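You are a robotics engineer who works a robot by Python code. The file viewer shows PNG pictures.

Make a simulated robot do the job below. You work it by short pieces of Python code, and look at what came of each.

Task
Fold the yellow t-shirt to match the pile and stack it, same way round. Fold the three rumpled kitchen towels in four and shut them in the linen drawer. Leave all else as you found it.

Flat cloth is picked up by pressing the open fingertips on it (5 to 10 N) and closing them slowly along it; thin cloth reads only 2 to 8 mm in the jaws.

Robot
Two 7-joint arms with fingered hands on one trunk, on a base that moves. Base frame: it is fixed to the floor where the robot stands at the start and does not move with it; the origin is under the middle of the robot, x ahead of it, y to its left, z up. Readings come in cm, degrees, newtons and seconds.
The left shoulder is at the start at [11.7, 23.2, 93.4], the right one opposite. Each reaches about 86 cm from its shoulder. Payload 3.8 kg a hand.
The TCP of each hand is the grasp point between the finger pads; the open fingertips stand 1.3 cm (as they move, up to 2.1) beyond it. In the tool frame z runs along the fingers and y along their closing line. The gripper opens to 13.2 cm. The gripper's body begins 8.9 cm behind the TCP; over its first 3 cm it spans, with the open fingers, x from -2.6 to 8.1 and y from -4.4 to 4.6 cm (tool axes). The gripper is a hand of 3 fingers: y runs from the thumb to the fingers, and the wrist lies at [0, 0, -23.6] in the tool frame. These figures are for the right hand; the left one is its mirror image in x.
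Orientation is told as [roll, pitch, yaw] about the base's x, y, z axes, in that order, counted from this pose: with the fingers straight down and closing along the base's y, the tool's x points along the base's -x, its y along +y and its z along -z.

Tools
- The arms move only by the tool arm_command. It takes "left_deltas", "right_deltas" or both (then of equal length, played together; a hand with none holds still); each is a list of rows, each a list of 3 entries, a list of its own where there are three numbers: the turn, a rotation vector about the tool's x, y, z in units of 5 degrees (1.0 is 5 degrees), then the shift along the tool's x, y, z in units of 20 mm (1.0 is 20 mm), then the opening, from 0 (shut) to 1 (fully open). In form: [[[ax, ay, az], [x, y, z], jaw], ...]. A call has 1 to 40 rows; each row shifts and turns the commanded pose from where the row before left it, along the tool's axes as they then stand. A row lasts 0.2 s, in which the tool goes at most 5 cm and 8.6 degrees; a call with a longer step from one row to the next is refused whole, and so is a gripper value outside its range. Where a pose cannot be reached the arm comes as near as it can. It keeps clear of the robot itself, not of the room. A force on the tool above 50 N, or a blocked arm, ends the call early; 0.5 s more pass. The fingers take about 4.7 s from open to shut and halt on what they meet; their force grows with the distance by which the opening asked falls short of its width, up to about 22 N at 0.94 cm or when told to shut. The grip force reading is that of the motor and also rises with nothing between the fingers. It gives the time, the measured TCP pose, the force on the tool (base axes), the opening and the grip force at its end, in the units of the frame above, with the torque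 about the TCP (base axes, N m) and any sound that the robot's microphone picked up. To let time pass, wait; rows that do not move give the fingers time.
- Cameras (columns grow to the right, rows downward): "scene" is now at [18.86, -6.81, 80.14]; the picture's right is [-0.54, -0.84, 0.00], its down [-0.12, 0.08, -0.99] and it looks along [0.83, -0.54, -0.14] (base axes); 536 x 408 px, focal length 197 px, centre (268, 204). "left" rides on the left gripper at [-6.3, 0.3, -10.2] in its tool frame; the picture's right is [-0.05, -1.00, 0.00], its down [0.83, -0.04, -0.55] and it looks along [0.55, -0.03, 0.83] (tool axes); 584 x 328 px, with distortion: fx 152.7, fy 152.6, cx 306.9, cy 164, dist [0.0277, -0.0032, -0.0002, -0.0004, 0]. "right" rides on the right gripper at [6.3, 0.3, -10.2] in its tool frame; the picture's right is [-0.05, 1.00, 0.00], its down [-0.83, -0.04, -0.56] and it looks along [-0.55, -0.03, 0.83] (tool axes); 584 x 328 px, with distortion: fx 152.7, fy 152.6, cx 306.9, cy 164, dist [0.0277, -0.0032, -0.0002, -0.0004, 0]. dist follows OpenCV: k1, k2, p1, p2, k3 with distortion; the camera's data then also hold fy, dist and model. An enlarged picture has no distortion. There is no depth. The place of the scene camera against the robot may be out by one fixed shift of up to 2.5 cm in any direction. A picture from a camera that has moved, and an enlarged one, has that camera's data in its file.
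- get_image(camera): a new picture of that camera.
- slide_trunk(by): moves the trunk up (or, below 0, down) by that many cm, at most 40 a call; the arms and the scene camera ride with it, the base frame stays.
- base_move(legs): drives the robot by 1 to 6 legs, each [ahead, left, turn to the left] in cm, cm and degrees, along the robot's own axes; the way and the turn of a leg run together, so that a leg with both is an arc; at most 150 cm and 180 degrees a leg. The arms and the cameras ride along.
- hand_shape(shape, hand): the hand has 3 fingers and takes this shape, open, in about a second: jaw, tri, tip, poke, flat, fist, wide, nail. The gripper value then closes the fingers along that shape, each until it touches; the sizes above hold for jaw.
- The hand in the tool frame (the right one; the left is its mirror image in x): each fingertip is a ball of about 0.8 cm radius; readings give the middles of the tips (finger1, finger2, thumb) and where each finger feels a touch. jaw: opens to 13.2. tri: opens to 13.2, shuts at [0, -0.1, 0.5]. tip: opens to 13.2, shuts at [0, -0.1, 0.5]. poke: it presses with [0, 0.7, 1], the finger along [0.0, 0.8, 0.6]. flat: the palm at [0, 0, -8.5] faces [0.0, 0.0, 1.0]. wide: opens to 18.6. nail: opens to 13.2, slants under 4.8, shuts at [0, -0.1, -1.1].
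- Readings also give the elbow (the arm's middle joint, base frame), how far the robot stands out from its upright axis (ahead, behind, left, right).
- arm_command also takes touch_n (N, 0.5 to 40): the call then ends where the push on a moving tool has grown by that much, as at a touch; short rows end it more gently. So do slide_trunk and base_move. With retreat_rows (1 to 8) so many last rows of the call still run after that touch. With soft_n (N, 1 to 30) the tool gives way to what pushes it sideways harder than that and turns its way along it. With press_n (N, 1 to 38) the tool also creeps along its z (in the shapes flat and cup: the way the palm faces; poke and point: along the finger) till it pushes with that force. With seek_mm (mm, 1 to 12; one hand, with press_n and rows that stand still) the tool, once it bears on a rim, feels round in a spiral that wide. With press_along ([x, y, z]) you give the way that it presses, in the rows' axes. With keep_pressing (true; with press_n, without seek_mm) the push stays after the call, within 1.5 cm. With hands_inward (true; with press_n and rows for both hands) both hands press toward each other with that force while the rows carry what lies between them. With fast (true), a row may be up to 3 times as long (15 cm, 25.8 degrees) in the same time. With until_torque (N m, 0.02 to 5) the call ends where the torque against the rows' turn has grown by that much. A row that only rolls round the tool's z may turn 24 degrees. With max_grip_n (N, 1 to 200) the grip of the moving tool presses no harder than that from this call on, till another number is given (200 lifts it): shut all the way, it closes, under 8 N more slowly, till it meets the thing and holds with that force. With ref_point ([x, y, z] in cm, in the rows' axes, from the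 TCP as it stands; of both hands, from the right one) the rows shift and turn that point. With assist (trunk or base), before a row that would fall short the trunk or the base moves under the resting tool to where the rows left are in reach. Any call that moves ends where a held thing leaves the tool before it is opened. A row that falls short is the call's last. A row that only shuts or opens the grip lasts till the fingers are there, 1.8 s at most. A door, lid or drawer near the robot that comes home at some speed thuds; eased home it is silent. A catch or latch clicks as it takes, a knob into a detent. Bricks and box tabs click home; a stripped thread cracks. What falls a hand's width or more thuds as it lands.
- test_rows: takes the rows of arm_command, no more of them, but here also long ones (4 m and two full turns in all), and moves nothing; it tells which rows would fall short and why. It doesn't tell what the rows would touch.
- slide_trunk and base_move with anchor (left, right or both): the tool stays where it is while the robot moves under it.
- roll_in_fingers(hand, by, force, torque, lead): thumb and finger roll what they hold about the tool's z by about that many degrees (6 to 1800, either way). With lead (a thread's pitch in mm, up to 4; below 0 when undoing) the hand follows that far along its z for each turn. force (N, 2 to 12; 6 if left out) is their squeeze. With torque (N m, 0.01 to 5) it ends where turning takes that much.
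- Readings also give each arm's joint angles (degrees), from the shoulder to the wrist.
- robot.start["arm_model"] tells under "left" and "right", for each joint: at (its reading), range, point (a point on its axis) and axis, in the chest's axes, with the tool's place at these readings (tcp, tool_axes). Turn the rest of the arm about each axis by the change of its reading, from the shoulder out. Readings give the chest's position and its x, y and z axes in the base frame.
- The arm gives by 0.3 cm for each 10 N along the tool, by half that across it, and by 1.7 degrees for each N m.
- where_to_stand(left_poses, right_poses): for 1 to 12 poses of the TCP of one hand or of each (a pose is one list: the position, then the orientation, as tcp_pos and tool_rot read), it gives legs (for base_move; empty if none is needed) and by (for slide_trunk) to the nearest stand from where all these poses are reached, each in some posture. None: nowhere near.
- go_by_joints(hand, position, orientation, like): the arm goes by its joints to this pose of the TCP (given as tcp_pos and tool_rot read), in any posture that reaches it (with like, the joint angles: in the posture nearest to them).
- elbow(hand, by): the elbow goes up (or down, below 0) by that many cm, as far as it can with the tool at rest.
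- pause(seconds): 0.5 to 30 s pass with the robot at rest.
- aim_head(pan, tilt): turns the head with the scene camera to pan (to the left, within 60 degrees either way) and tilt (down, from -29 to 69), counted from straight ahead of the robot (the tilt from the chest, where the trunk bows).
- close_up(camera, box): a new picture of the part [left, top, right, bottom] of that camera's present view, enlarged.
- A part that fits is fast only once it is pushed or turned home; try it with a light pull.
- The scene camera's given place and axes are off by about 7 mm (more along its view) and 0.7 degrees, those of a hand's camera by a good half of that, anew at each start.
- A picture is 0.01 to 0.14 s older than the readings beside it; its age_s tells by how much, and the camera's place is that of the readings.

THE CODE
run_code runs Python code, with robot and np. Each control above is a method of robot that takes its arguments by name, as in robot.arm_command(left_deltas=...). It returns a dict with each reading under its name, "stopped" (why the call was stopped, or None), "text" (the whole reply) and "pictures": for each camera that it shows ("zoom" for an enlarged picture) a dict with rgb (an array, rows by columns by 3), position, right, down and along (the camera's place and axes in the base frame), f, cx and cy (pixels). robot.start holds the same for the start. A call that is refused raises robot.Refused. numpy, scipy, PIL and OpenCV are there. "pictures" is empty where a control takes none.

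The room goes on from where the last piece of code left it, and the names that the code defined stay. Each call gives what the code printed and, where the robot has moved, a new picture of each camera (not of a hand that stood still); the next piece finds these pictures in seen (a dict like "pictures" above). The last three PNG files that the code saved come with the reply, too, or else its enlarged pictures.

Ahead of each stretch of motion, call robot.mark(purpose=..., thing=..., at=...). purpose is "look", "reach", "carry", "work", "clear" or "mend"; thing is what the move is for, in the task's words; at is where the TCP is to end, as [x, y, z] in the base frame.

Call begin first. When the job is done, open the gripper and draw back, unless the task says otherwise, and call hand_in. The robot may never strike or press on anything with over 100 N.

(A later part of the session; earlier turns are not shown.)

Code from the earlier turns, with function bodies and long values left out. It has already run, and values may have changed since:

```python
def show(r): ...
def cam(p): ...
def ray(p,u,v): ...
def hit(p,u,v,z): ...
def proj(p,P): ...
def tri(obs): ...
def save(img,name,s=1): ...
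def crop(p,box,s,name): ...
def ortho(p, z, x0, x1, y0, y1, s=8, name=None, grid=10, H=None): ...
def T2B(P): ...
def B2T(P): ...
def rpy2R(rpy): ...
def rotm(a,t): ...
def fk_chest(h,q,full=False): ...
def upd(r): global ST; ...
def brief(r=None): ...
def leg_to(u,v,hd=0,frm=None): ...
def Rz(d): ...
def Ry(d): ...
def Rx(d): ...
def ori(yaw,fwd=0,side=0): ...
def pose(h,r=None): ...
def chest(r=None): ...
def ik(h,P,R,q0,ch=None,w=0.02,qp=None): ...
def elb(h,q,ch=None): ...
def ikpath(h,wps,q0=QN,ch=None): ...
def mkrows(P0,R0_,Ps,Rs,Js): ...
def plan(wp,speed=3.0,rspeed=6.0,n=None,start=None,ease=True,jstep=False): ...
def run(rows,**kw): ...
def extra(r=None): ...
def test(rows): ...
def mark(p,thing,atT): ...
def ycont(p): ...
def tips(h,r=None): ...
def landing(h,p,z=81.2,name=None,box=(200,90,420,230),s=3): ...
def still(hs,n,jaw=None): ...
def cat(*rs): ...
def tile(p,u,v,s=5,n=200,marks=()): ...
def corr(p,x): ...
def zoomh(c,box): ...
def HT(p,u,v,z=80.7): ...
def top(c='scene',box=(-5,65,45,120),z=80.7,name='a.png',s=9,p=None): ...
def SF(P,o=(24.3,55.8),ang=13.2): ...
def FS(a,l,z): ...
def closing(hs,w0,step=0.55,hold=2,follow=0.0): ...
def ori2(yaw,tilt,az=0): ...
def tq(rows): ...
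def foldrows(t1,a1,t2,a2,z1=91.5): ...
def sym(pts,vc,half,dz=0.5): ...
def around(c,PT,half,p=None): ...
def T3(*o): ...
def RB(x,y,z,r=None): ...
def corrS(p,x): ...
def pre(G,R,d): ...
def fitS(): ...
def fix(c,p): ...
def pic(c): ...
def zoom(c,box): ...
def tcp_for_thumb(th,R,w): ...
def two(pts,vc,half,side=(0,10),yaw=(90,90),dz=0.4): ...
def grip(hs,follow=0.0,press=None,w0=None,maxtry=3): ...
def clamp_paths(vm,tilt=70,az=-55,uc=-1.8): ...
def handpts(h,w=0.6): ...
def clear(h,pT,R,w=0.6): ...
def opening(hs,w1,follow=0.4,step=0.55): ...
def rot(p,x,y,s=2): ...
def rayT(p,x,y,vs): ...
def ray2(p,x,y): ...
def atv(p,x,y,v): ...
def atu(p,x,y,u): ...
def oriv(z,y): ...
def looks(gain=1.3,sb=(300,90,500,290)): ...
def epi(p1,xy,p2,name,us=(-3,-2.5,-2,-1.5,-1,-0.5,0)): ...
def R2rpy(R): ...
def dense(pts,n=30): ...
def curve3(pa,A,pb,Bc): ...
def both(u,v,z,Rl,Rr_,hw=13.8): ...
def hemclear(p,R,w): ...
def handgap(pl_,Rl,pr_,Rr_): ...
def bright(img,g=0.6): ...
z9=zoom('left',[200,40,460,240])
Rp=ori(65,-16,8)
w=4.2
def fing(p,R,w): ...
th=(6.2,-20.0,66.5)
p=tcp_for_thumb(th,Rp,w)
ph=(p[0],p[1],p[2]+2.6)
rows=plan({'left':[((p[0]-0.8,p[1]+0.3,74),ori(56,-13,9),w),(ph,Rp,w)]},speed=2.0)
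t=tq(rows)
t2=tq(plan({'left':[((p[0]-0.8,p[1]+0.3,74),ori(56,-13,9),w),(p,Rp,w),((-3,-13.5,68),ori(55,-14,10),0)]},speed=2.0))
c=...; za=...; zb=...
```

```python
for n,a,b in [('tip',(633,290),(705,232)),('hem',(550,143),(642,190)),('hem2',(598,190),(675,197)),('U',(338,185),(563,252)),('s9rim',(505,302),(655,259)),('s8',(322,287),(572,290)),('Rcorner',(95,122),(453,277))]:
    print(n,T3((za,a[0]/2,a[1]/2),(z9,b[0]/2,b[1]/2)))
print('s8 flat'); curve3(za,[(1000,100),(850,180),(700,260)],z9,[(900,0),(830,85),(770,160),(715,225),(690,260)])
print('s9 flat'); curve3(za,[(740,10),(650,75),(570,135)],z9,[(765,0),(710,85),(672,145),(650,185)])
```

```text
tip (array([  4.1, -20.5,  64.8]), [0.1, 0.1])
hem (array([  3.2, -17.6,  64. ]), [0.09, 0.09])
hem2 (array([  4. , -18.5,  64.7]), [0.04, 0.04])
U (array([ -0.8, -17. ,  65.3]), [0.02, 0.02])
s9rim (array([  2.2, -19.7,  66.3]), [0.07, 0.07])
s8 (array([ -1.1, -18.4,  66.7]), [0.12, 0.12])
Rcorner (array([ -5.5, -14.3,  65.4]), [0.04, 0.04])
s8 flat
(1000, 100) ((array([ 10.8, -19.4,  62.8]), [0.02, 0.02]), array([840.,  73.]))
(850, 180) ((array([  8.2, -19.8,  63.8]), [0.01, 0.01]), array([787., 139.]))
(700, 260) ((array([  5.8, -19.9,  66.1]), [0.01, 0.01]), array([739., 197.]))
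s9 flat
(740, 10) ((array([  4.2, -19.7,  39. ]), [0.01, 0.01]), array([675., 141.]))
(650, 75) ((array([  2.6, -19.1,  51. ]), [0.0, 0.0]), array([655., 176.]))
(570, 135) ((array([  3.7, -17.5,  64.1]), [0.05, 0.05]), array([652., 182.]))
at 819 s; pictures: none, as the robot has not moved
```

```python
p=tcp_for_thumb((6.0,-20.0,66.1),Rp,w)
run(plan({'left':[(p,Rp,w)]},speed=1.2),touch_n=4); brief(); print([B2T(x).round(1) for x in tips('left')])
za=zoom('left',[245,95,405,205]); save(bright(za['rgb'],0.6),'l.png',2)
zb=zoom('scene',[c[0]-50,c[1]-45,c[0]+50,c[1]+31]); save(bright(zb['rgb'],0.6),'b.png',2)
```

```text
t=821.2 stop=None
 l T=[3.6, -18.9, 67.36] rot=[17.6, -0.5, 56.0] F=[-0.3, -0.4, -0.3] w=4.25 gf=0.1 q=[68.1, 8.3, -66.9, 45.0, -113.4, 88.5, 24.1]
 r T=[13.91, -53.71, 90.91] rot=[-10.5, 11.8, 169.0] F=[-0.4, 0.4, -0.4] w=4.18 gf=0.1 q=[87.0, 76.1, -86.4, 91.7, -80.2, 57.6, -57.3]
 base T=[-40.2, -21.7] hd=-0.3
[array([  1.5, -16.6,  67.7]), array([  0.4, -18.7,  67.8]), array([  6.1, -20. ,  66. ])]
at 821 s; pictures: scene, left, l.png, b.png
```

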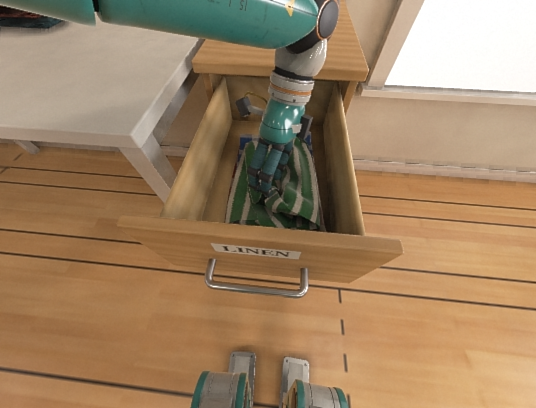

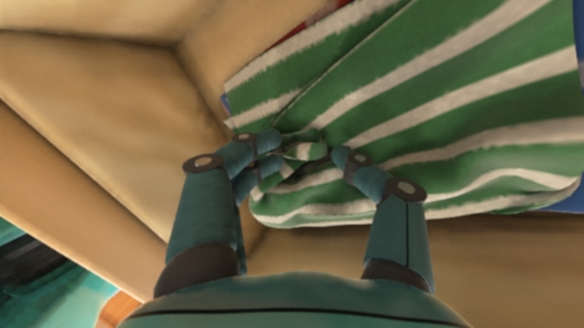

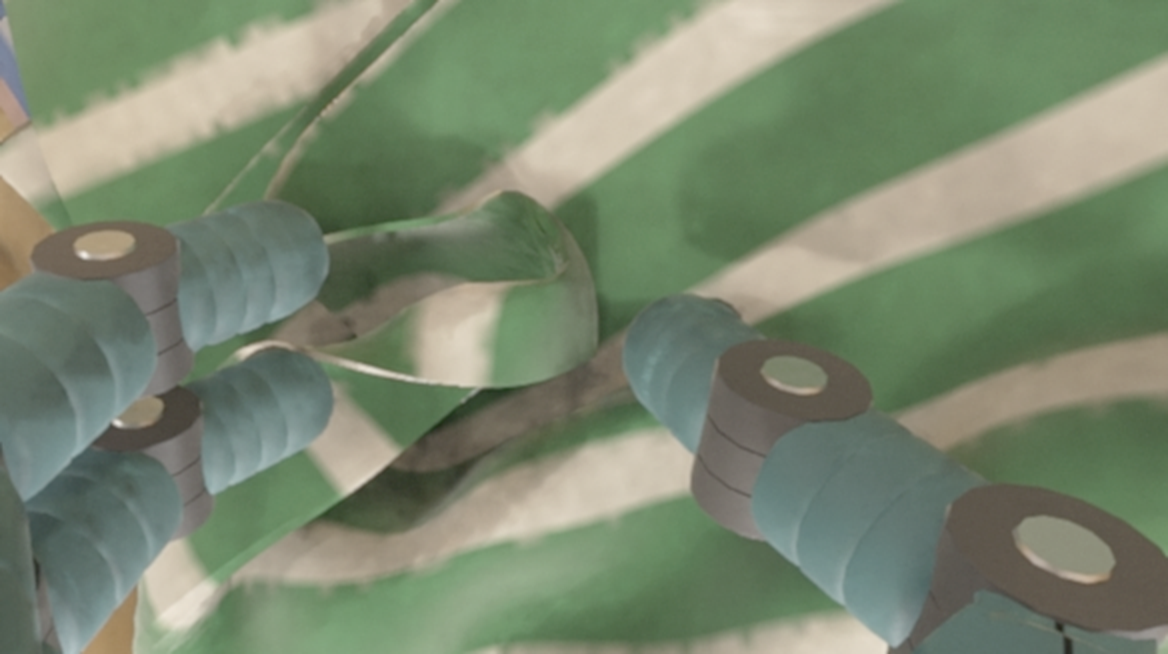

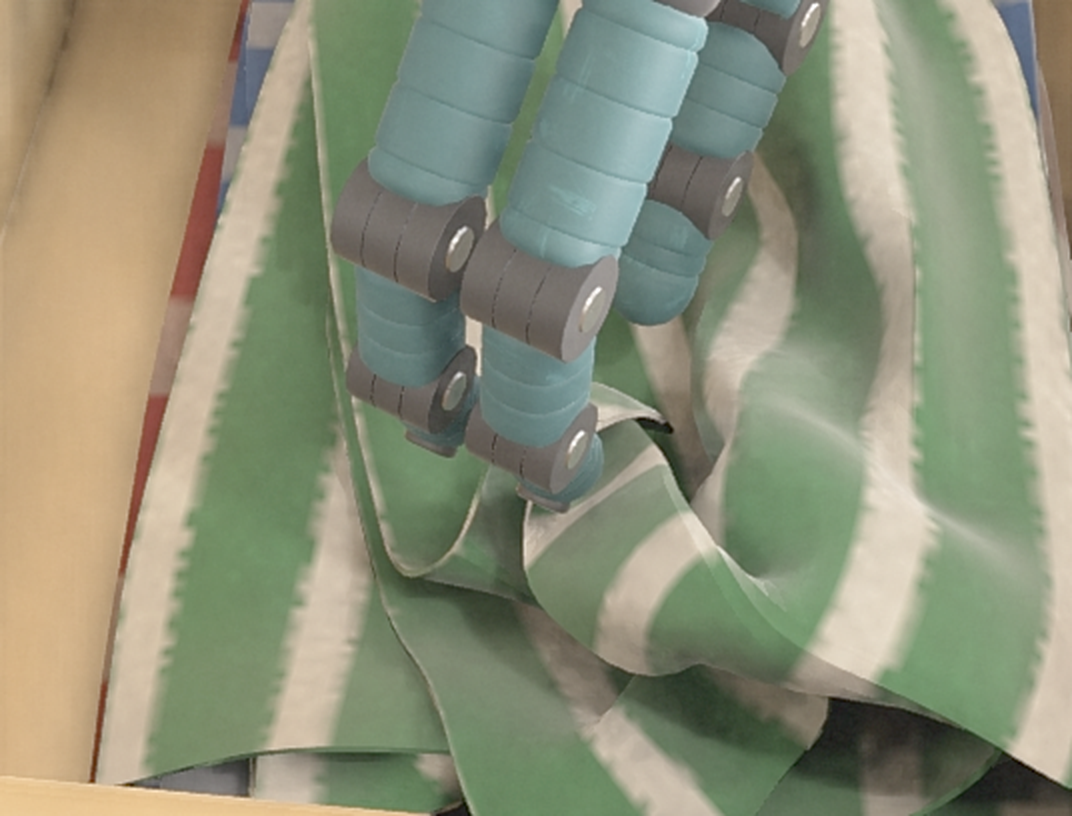

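```python
def thumbrows(h,steps):
    p0_,R0_=pose(h)
    pp=[T2B(tcp_for_thumb(th,R,max(w_,0.3))) for th,R,w_ in steps]
    return {h+'_deltas':mkrows(p0_,R0_,np.array(pp),np.array([s_[1] for s_ in steps]),np.array([s_[2]/13.2 for s_ in steps]))}
S1=[((5.7,-19.9,65.75),Rp,3.7),((5.1,-19.7,65.6),Rp,3.2),((4.55,-19.45,65.6),Rp,2.7),((4.0,-19.2,65.7),Rp,2.2),((4.0,-19.2,65.7),Rp,2.2)]
run(thumbrows('left',S1)); brief(); print([B2T(x).round(1) for x in tips('left')])
za=zoom('left',[245,95,405,205]); save(bright(za['rgb'],0.6),'l.png',2)
zb=zoom('scene',[c[0]-50,c[1]-45,c[0]+50,c[1]+31]); save(bright(zb['rgb'],0.6),'b.png',2)
```

```text
t=822.6 stop=None
 l T=[2.43, -18.5, 66.7] rot=[18.1, -0.6, 55.7] F=[-0.2, -0.3, -0.5] w=1.62 gf=4.6 q=[66.5, 9.5, -67.7, 48.3, -113.7, 88.7, 25.7]
 r T=[13.91, -53.72, 90.9] rot=[-10.5, 11.8, 169.0] F=[-0.1, 0.5, -0.3] w=4.18 gf=0.0 q=[87.0, 76.1, -86.4, 91.7, -80.2, 57.6, -57.3]
 base T=[-40.2, -21.7] hd=-0.3
[array([  1.9, -16.9,  66.8]), array([  0.9, -19.1,  66.8]), array([  3.1, -18.8,  66.5])]
at 823 s; pictures: scene, left, l.png, b.png
```

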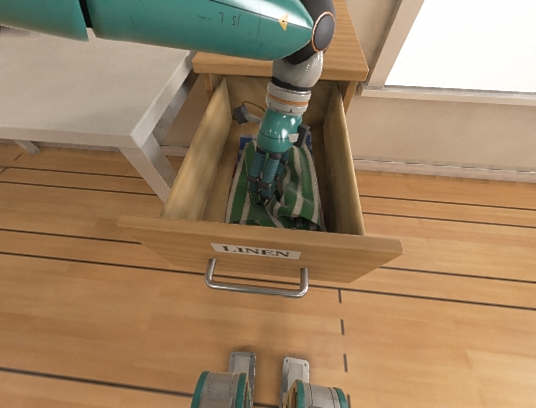

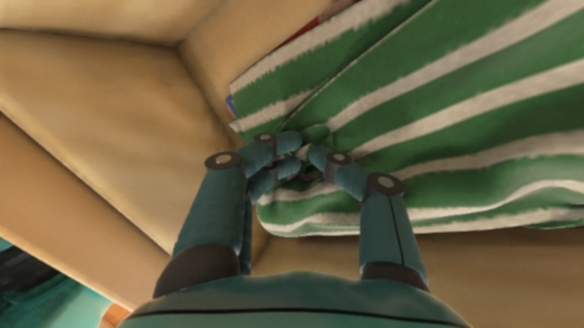

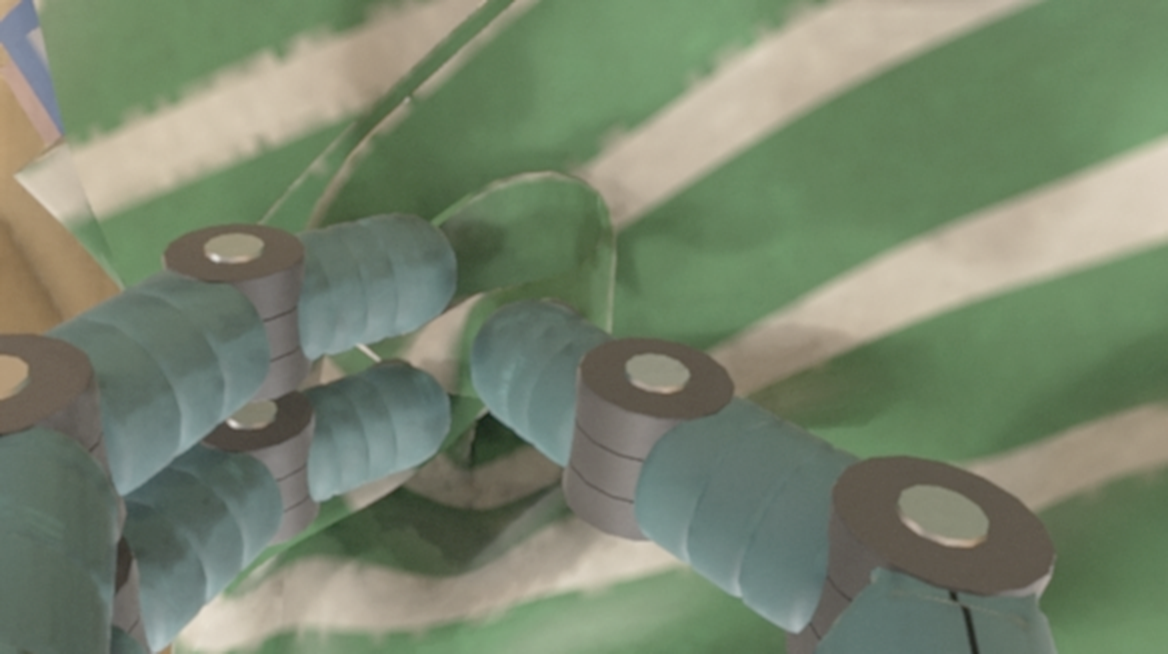

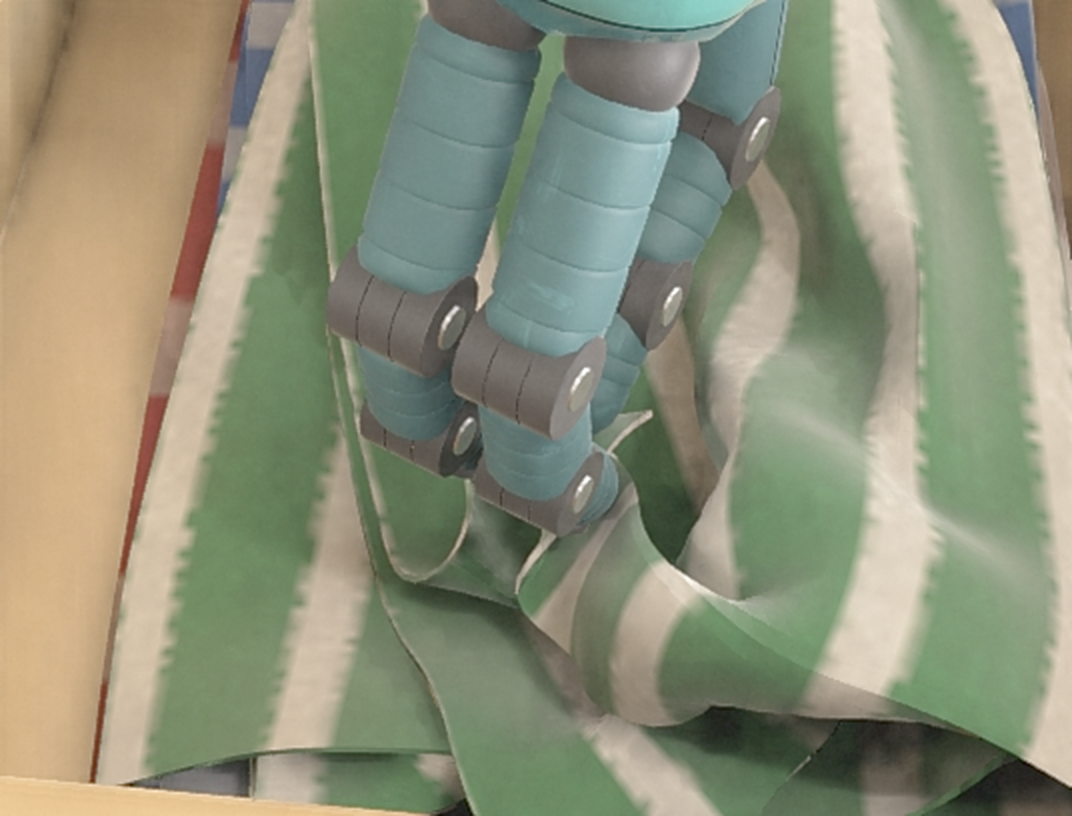

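```python
mark('mend','green kitchen towel',(-1,-15.7,66.3))
rows=plan({'left':[((2.2,-18.3,66.25),Rp,0),((-1.0,-15.8,66.3),ori(60,-15,9),0)]},speed=0.9)
t=tq(rows); print(t)
if t.startswith('every'):
    run(rows,touch_n=5); brief(); print([B2T(x).round(1) for x in tips('left')])
    za=zoom('left',[225,85,425,225]); save(bright(za['rgb'],0.6),'l.png',2)
    zb=zoom('scene',[c[0]-50,c[1]-38,c[0]+50,c[1]+38]); save(bright(zb['rgb'],0.6),'b.png',2)
```

```text
every row is in reach
t=825.3 stop=None
 l T=[-0.93, -15.75, 66.27] rot=[17.4, -0.5, 51.0] F=[-0.5, -0.7, -0.5] w=0.00 gf=22.1 q=[61.8, 17.9, -70.0, 65.7, -115.4, 89.8, 29.4]
 r T=[13.91, -53.71, 90.91] rot=[-10.5, 11.8, 169.0] F=[-0.1, 0.5, -0.4] w=4.18 gf=0.0 q=[87.0, 76.1, -86.4, 91.7, -80.2, 57.6, -57.3]
 base T=[-40.2, -21.7] hd=-0.3
[array([ -0.5, -14.6,  65.9]), array([ -1.7, -16.7,  65.9]), array([ -0.9, -15.7,  66. ])]
at 826 s; pictures: scene, left, l.png, b.png
```

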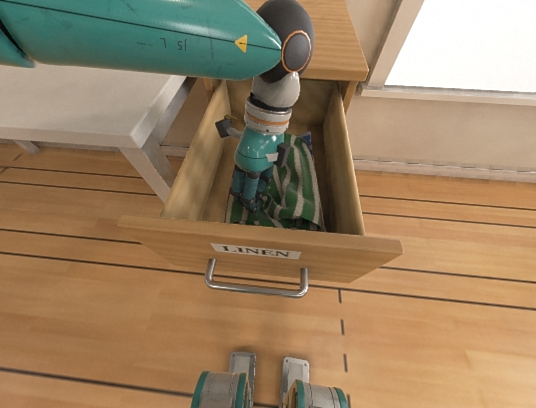

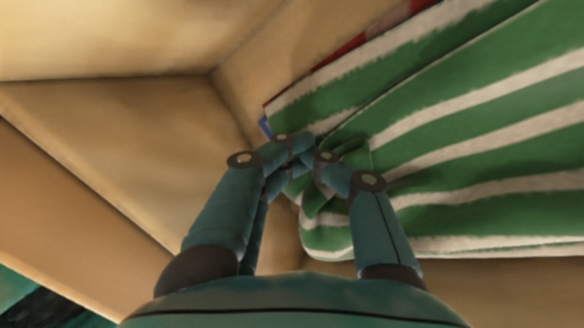

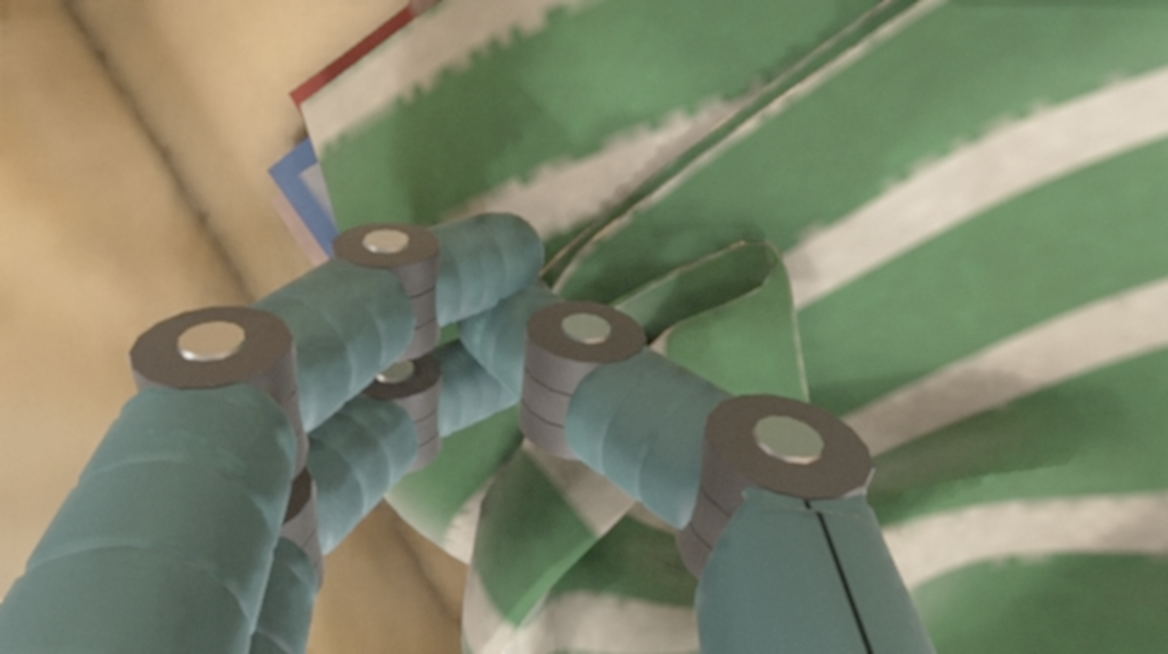

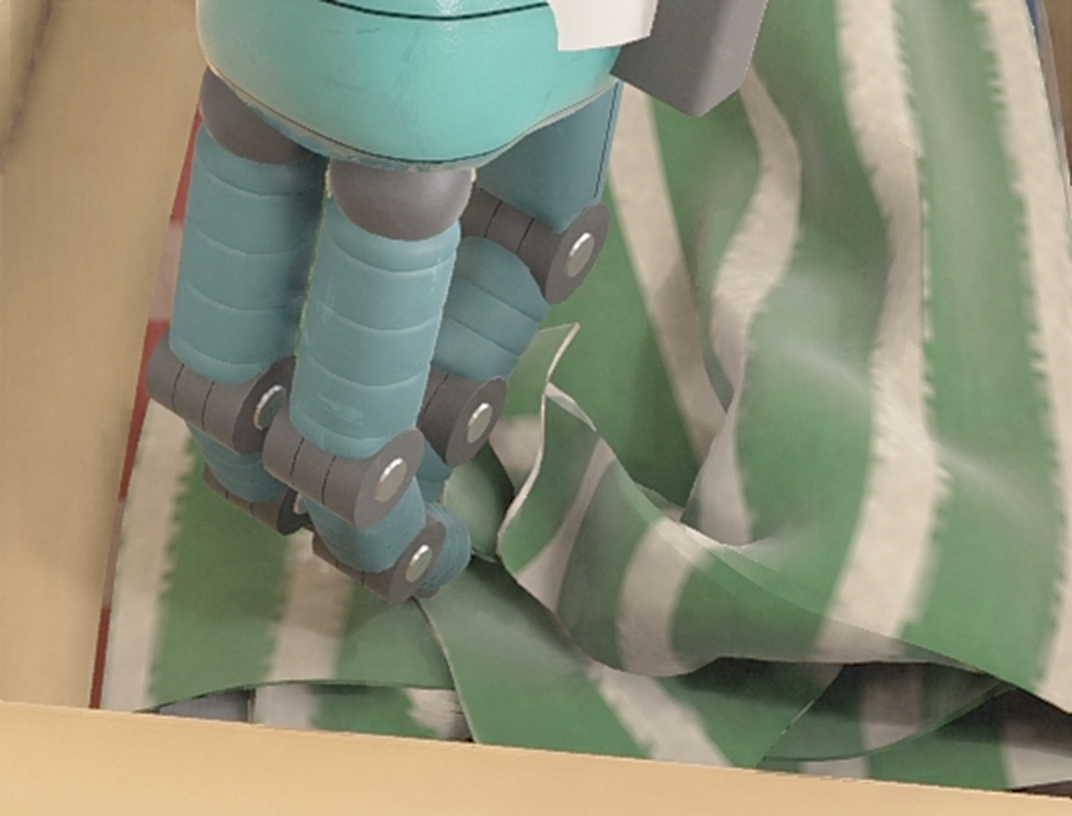

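```python
w=3.4
ph=tcp_for_thumb((5.0,-19.3,70.6),Rp,w)
mark('mend','green kitchen towel',ph)
rows=plan({'left':[((-1.2,-15.5,69.5),ori(62,-15,9),2.0),((1,-17,71.8),Rp,w),(ph,Rp,w)]},speed=1.6)
t=tq(rows); print(t)
if t.startswith('every'):
    run(rows); brief(); print([B2T(x).round(1) for x in tips('left')])
    za=zoom('left',[245,85,405,195]); save(bright(za['rgb'],0.6),'l.png',2)
    zb=zoom('scene',[c[0]-50,c[1]-45,c[0]+50,c[1]+31]); save(bright(zb['rgb'],0.6),'b.png',2)
    zc=zoom('right',[140,110,230,200]); save(bright(zc['rgb'],0.6),'r.png',2)
```

```text
every row is in reach
t=827.5 stop=None
 l T=[2.81, -18.37, 71.83] rot=[17.9, -0.2, 55.4] F=[-0.4, -0.2, -0.4] w=3.31 gf=0.2 q=[68.4, 14.7, -65.0, 59.5, -111.9, 95.1, 30.3]
 r T=[13.91, -53.72, 90.9] rot=[-10.5, 11.7, 169.0] F=[-0.4, 0.4, -0.3] w=4.18 gf=0.1 q=[87.1, 76.2, -86.3, 91.8, -80.2, 57.7, -57.2]
 base T=[-40.2, -21.7] hd=-0.3
[array([  1. , -16.2,  72. ]), array([ -0. , -18.4,  72.1]), array([  5. , -19.4,  70.7])]
at 828 s; pictures: scene, left, l.png, b.png, r.png
```

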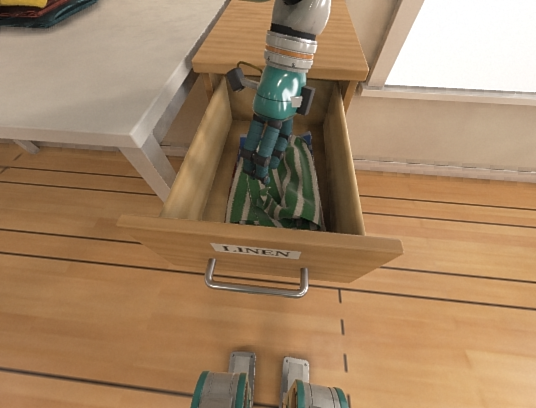

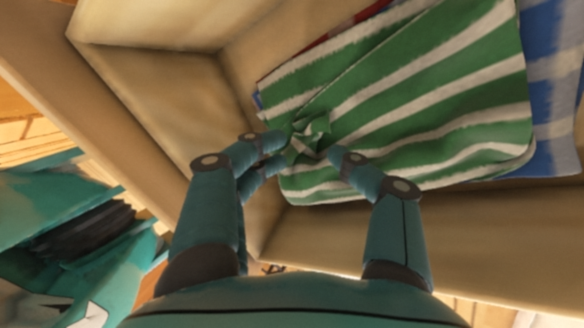

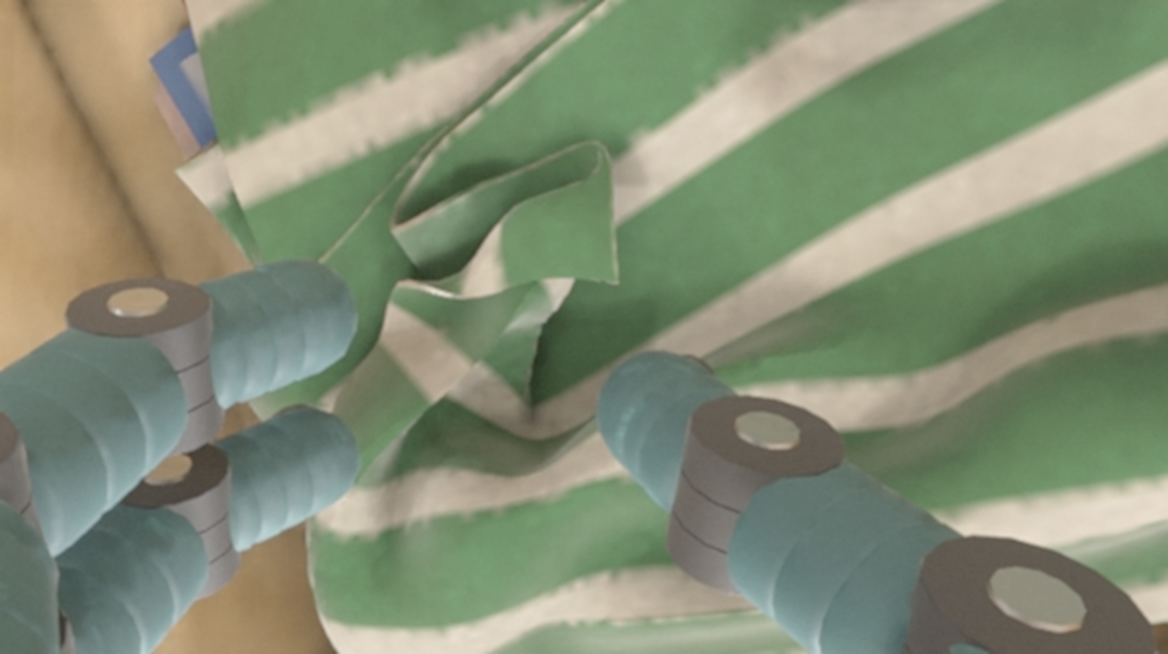

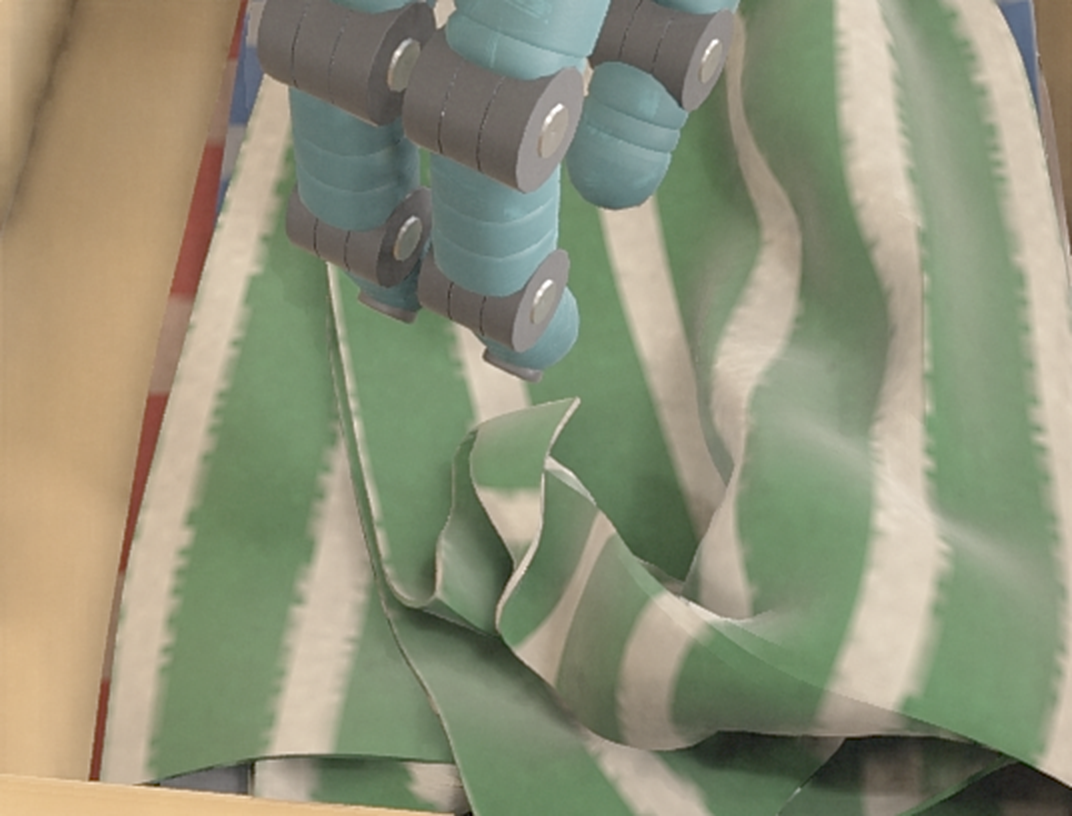

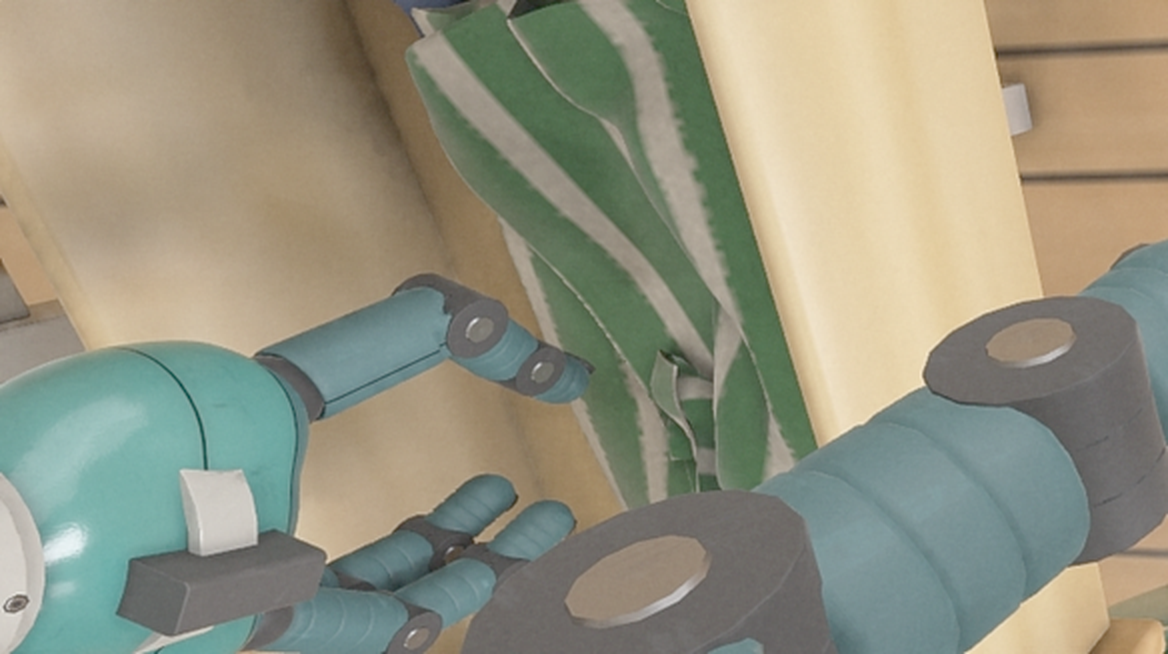

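```python
print('thumb',T3((za,662/2,413/2),(zb,617/2,160/2),(zc,565/2,378/2)),T3((za,662/2,413/2),(zb,617/2,160/2)),T3((za,662/2,413/2),(zc,565/2,378/2)))
print('tip',T3((za,618/2,283/2),(zb,579/2,398/2),(zc,680/2,362/2)),T3((za,618/2,283/2),(zb,579/2,398/2)),T3((za,618/2,283/2),(zc,680/2,362/2)))
print('hemturn',T3((za,603/2,148/2),(zb,476/2,428/2),(zc,660/2,350/2)),T3((za,603/2,148/2),(zb,476/2,428/2)))
for n,a,b in [('s9 rim',(485,296),(541,515)),('s8',(398,285),(500,628)),('U',(394,230),(420,605)),('s9 mid',(503,228),(478,487)),('s9 back',(572,282),(549,460))]:
    print(n,T3((za,a[0]/2,a[1]/2),(zb,b[0]/2,b[1]/2)))
print('s9'); curve3(za,[(850,45),(720,135),(640,190)],zc,[(420,45),(520,165),(640,290),(710,365)])
```

```text
thumb (array([  4.8, -18.8,  71.3]), [0.32, 0.46, 0.38]) (array([  4.7, -19. ,  70.9]), [0.29, 0.29]) (array([  5. , -18.9,  71.8]), [0.03, 0.03])
tip (array([  3.4, -18.4,  66.5]), [0.35, 0.49, 0.49]) (array([  3.2, -18.6,  66.1]), [0.28, 0.28]) (array([  3.7, -18.5,  67.1]), [0.14, 0.14])
hemturn (array([  3.4, -16.3,  65.2]), [0.28, 0.49, 0.53]) (array([  3.3, -16.5,  64.6]), [0.17, 0.17])
s9 rim (array([  0.5, -18.2,  66. ]), [0.28, 0.28])
s8 (array([ -1.5, -17.7,  65.4]), [0.25, 0.25])
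U (array([ -1.2, -16.4,  65.4]), [0.44, 0.44])
s9 mid (array([  1.2, -17. ,  65.7]), [0.34, 0.34])
s9 back (array([  2.2, -18.3,  65.6]), [0.45, 0.45])
s9
(850, 45) ((array([  7.9, -16. ,  66.4]), [0.02, 0.02]), array([606., 254.]))
(720, 135) ((array([  5.7, -16.8,  65.8]), [0.01, 0.01]), array([655., 306.]))
(640, 190) ((array([  4. , -17.4,  65.4]), [0.0, 0.0]), array([690., 344.]))
at 828 s; pictures: none, as the robot has not moved
```

```python
p=tcp_for_thumb((5.4,-19.7,65.2),Rp,w)
mark('mend','green kitchen towel',p)
run(plan({'left':[(p,Rp,w)]},speed=1.5),touch_n=4); brief(); print([B2T(x).round(1) for x in tips('left')])
za=zoom('left',[245,95,405,205]); save(bright(za['rgb'],0.6),'l.png',2)
zb=zoom('scene',[c[0]-50,c[1]-45,c[0]+50,c[1]+31]); save(bright(zb['rgb'],0.6),'b.png',2)
zc=zoom('right',[150,120,230,190]); save(bright(zc['rgb'],0.6),'r.png',2)
```

```text
t=830.2 stop=None
 l T=[3.3, -18.66, 66.34] rot=[18.1, -0.7, 55.9] F=[-0.4, -0.5, -0.2] w=3.31 gf=0.0 q=[67.7, 7.3, -67.5, 42.7, -113.5, 87.6, 22.9]
 r T=[13.92, -53.71, 90.91] rot=[-10.5, 11.8, 169.0] F=[-0.2, 0.5, -0.4] w=4.18 gf=0.2 q=[87.1, 76.2, -86.3, 91.8, -80.2, 57.6, -57.3]
 base T=[-40.2, -21.7] hd=-0.3
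[array([  1.5, -16.5,  66.6]), array([  0.4, -18.7,  66.6]), array([  5.5, -19.7,  65.2])]
at 830 s; pictures: scene, left, l.png, b.png, r.png
```

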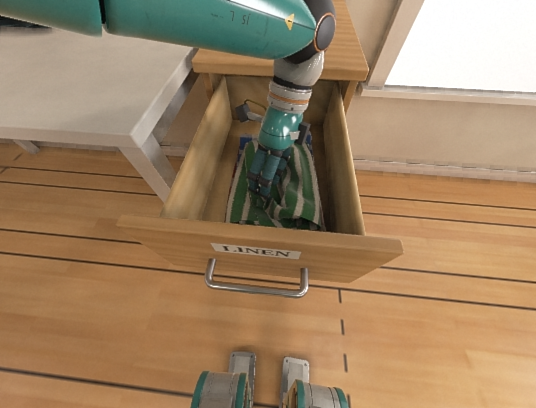

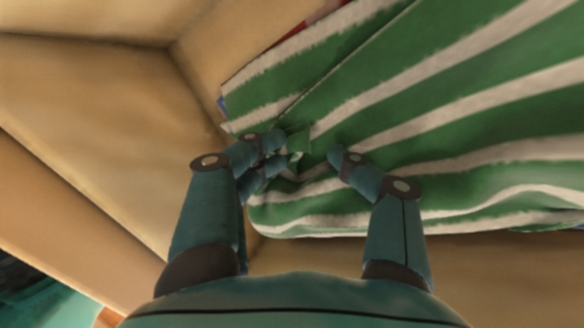

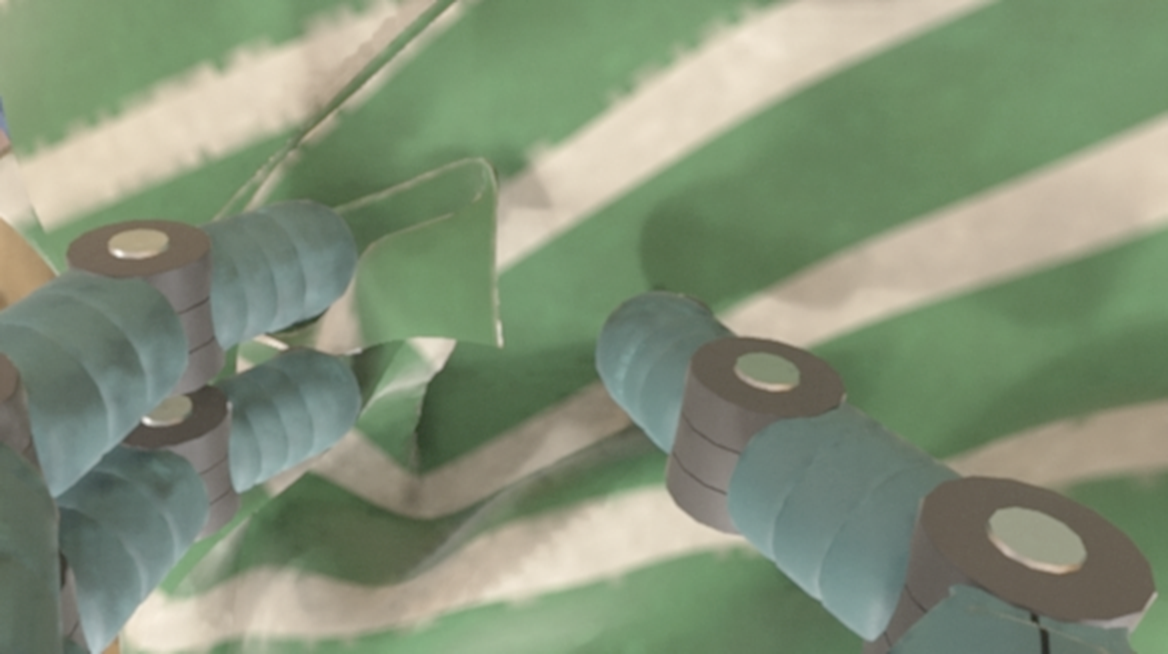

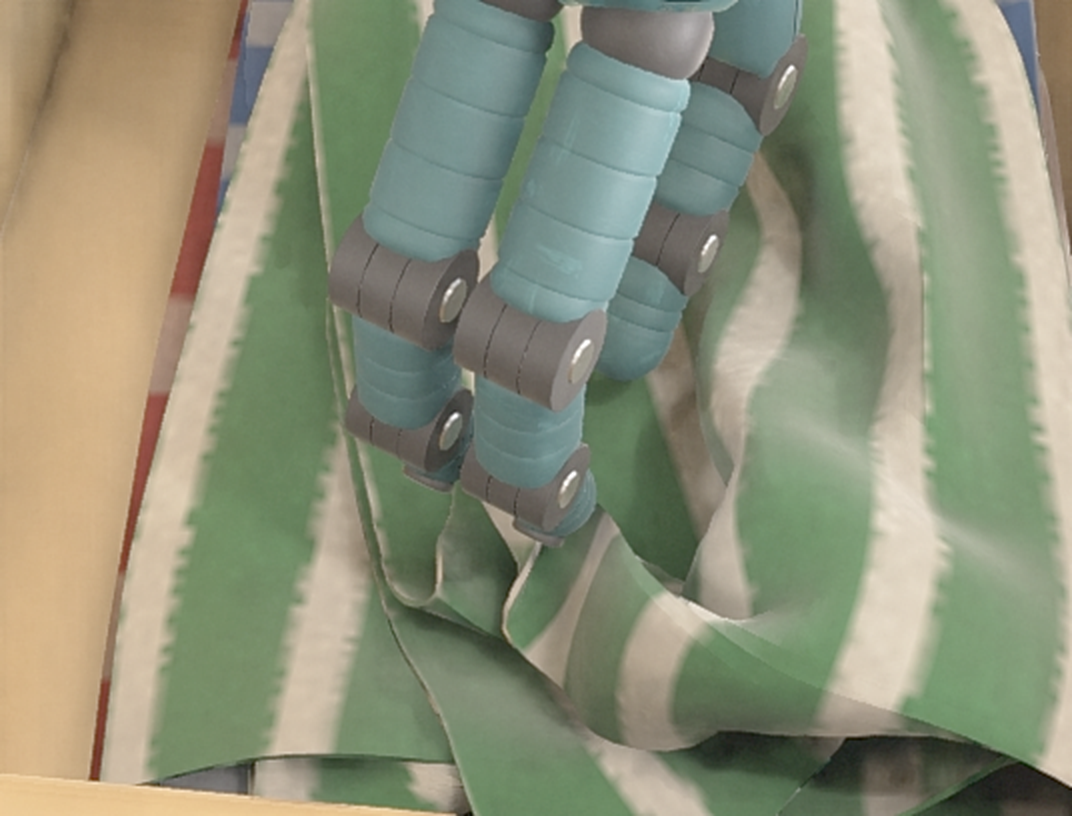

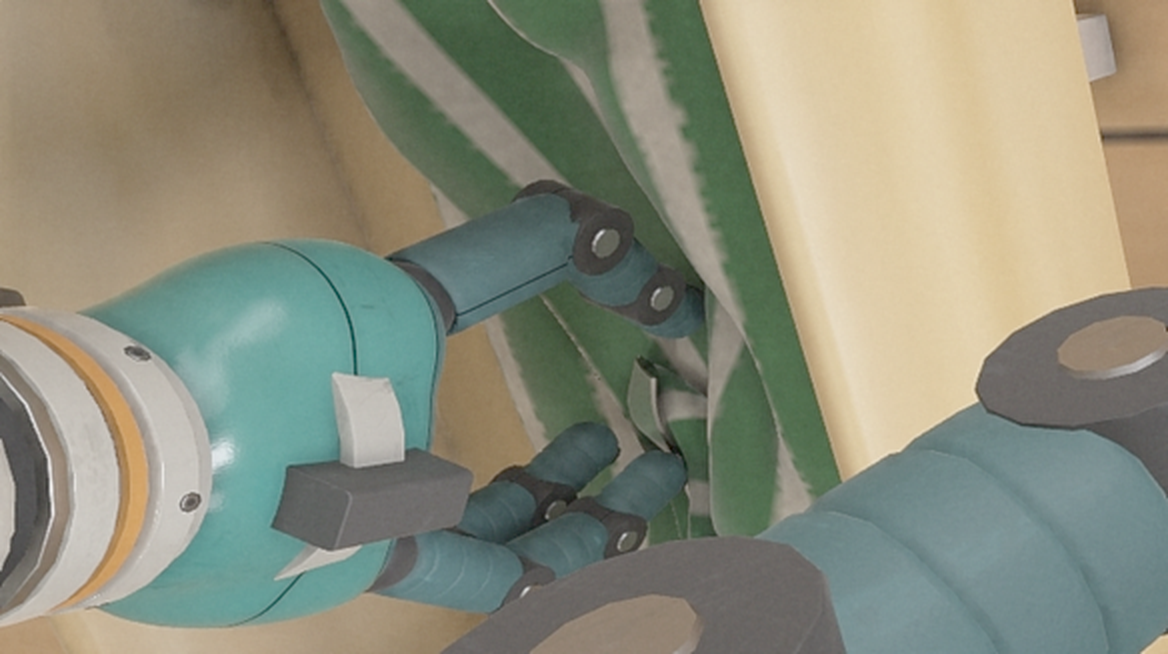

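```python
print('thumb',T3((za,662/2,355/2),(zc,680/2,312/2)))
for b in [(660,385),(657,375),(645,360)]: print('tip',T3((za,500/2,345/2),(zc,b[0]/2,b[1]/2)))
print('hemturn',T3((za,490/2,162/2),(zc,640/2,360/2)))
S1=[((4.8,-19.15,65.1),Rp,3.0),((4.1,-18.7,65.05),Rp,2.5),((3.4,-18.3,65.05),Rp,2.0),((2.9,-18.1,65.1),Rp,1.5),((2.5,-17.9,65.2),Rp,1.0),((2.2,-17.8,65.4),Rp,0),((2.2,-17.8,65.4),Rp,0),((2.2,-17.8,65.4),Rp,0)]
run(thumbrows('left',S1)); brief(); print([B2T(x).round(1) for x in tips('left')])
za=zoom('left',[245,95,405,205]); save(bright(za['rgb'],0.6),'l.png',2)
zb=zoom('scene',[c[0]-50,c[1]-45,c[0]+50,c[1]+31]); save(bright(zb['rgb'],0.6),'b.png',2)
zc=zoom('right',[150,120,230,190]); save(bright(zc['rgb'],0.6),'r.png',2)
```

```text
thumb (array([  5.6, -19.1,  66.5]), [0.03, 0.03])
tip (array([  3.6, -18.3,  67.1]), [0.16, 0.16])
tip (array([  3.8, -18.3,  67.1]), [0.01, 0.01])
tip (array([  4.1, -18.1,  67.3]), [0.19, 0.19])
hemturn (array([  3.8, -16.3,  65.7]), [0.1, 0.1])
t=832.5 stop=None
 l T=[1.51, -17.46, 66.09] rot=[17.8, -0.2, 55.4] F=[-0.1, -0.3, -0.3] w=0.32 gf=22.4 q=[64.6, 12.4, -68.1, 53.5, -114.1, 88.5, 27.1]
 r T=[13.91, -53.71, 90.91] rot=[-10.5, 11.8, 169.0] F=[-0.1, 0.2, -0.4] w=4.18 gf=0.0 q=[87.1, 76.2, -86.3, 91.8, -80.2, 57.6, -57.3]
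 base T=[-40.2, -21.7] hd=-0.3
[array([  1.8, -16.2,  66. ]), array([  0.8, -18.4,  65.9]), array([  1.7, -17.5,  66.1])]
at 833 s; pictures: scene, left, l.png, b.png, r.png
```

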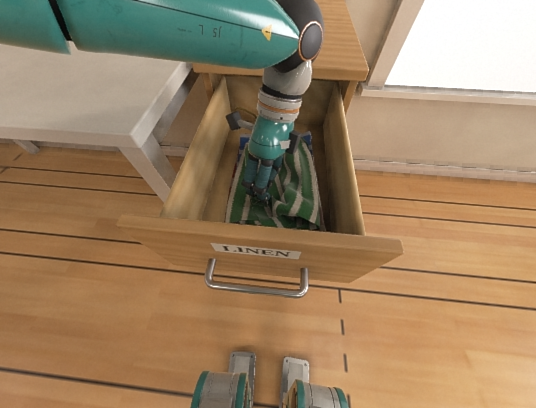

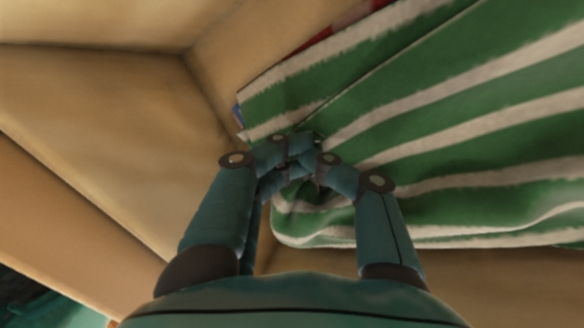

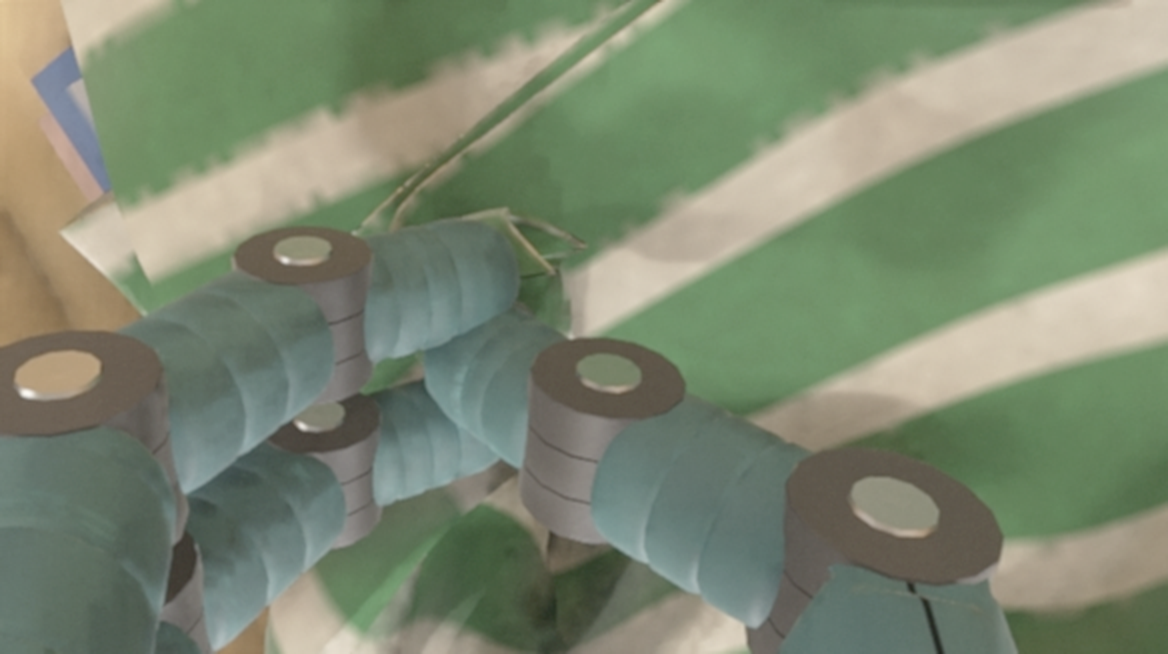

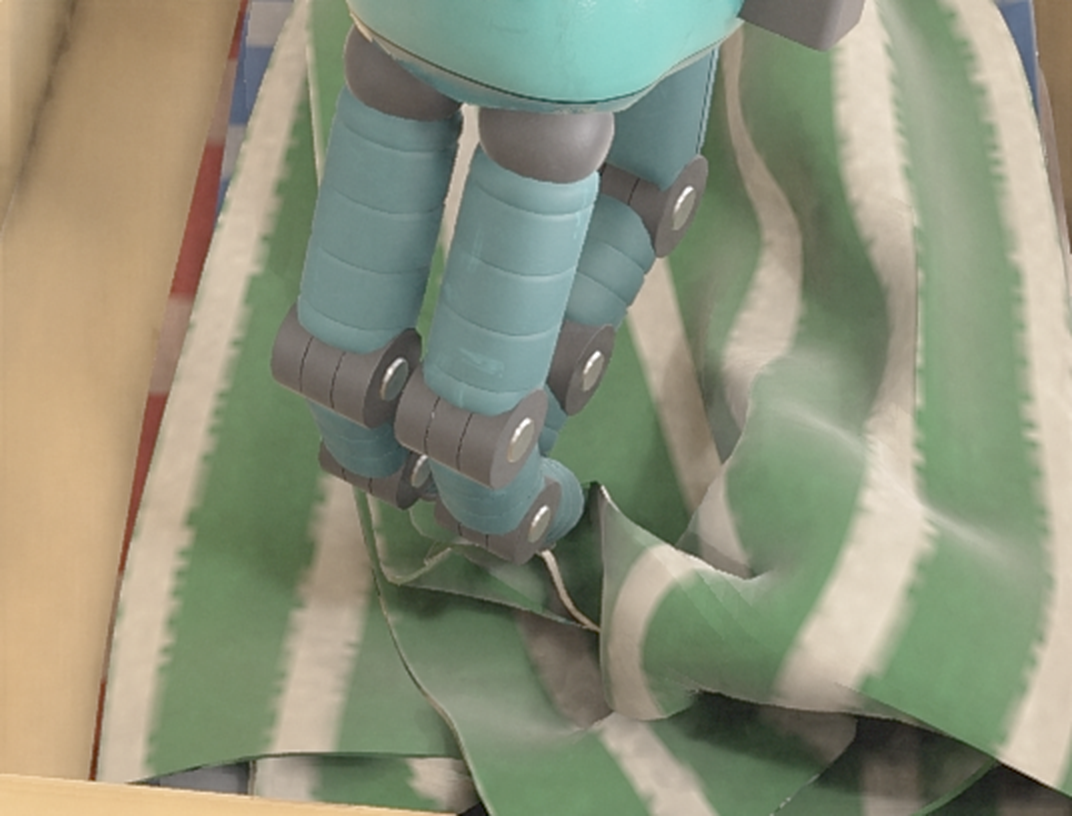

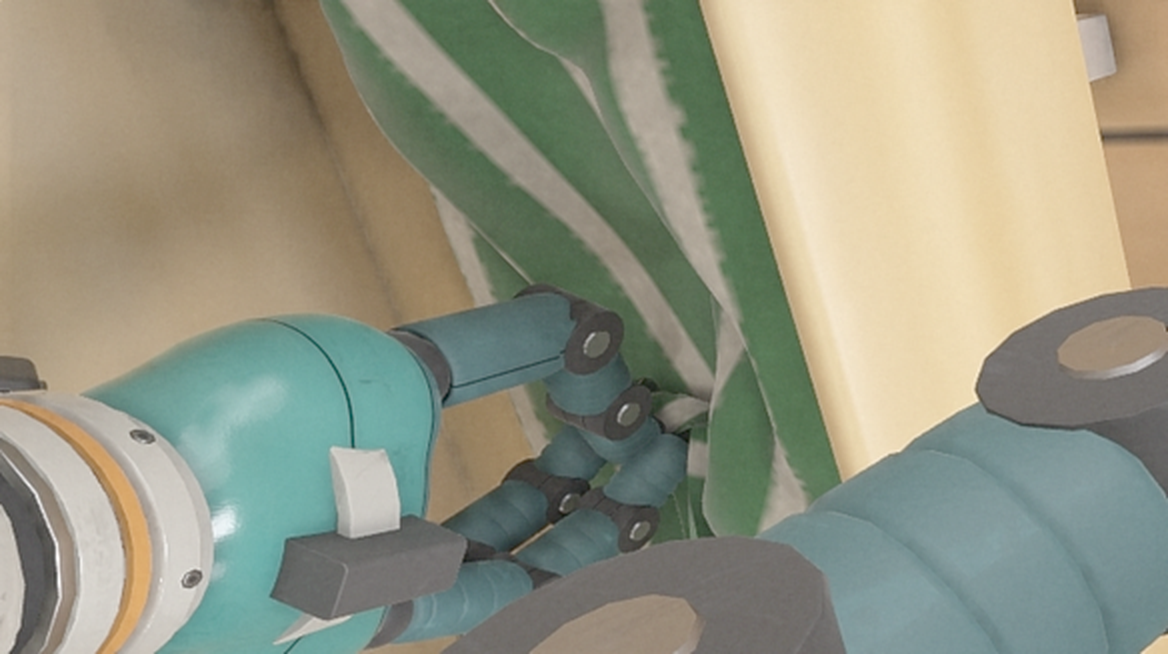

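```python
import inspect
brief()
```

```text
t=832.5 stop=None
 l T=[1.51, -17.46, 66.09] rot=[17.8, -0.2, 55.4] F=[-0.1, -0.3, -0.3] w=0.32 gf=22.4 q=[64.6, 12.4, -68.1, 53.5, -114.1, 88.5, 27.1]
 r T=[13.91, -53.71, 90.91] rot=[-10.5, 11.8, 169.0] F=[-0.1, 0.2, -0.4] w=4.18 gf=0.0 q=[87.1, 76.2, -86.3, 91.8, -80.2, 57.6, -57.3]
 base T=[-40.2, -21.7] hd=-0.3
at 833 s; pictures: none, as the robot has not moved
```

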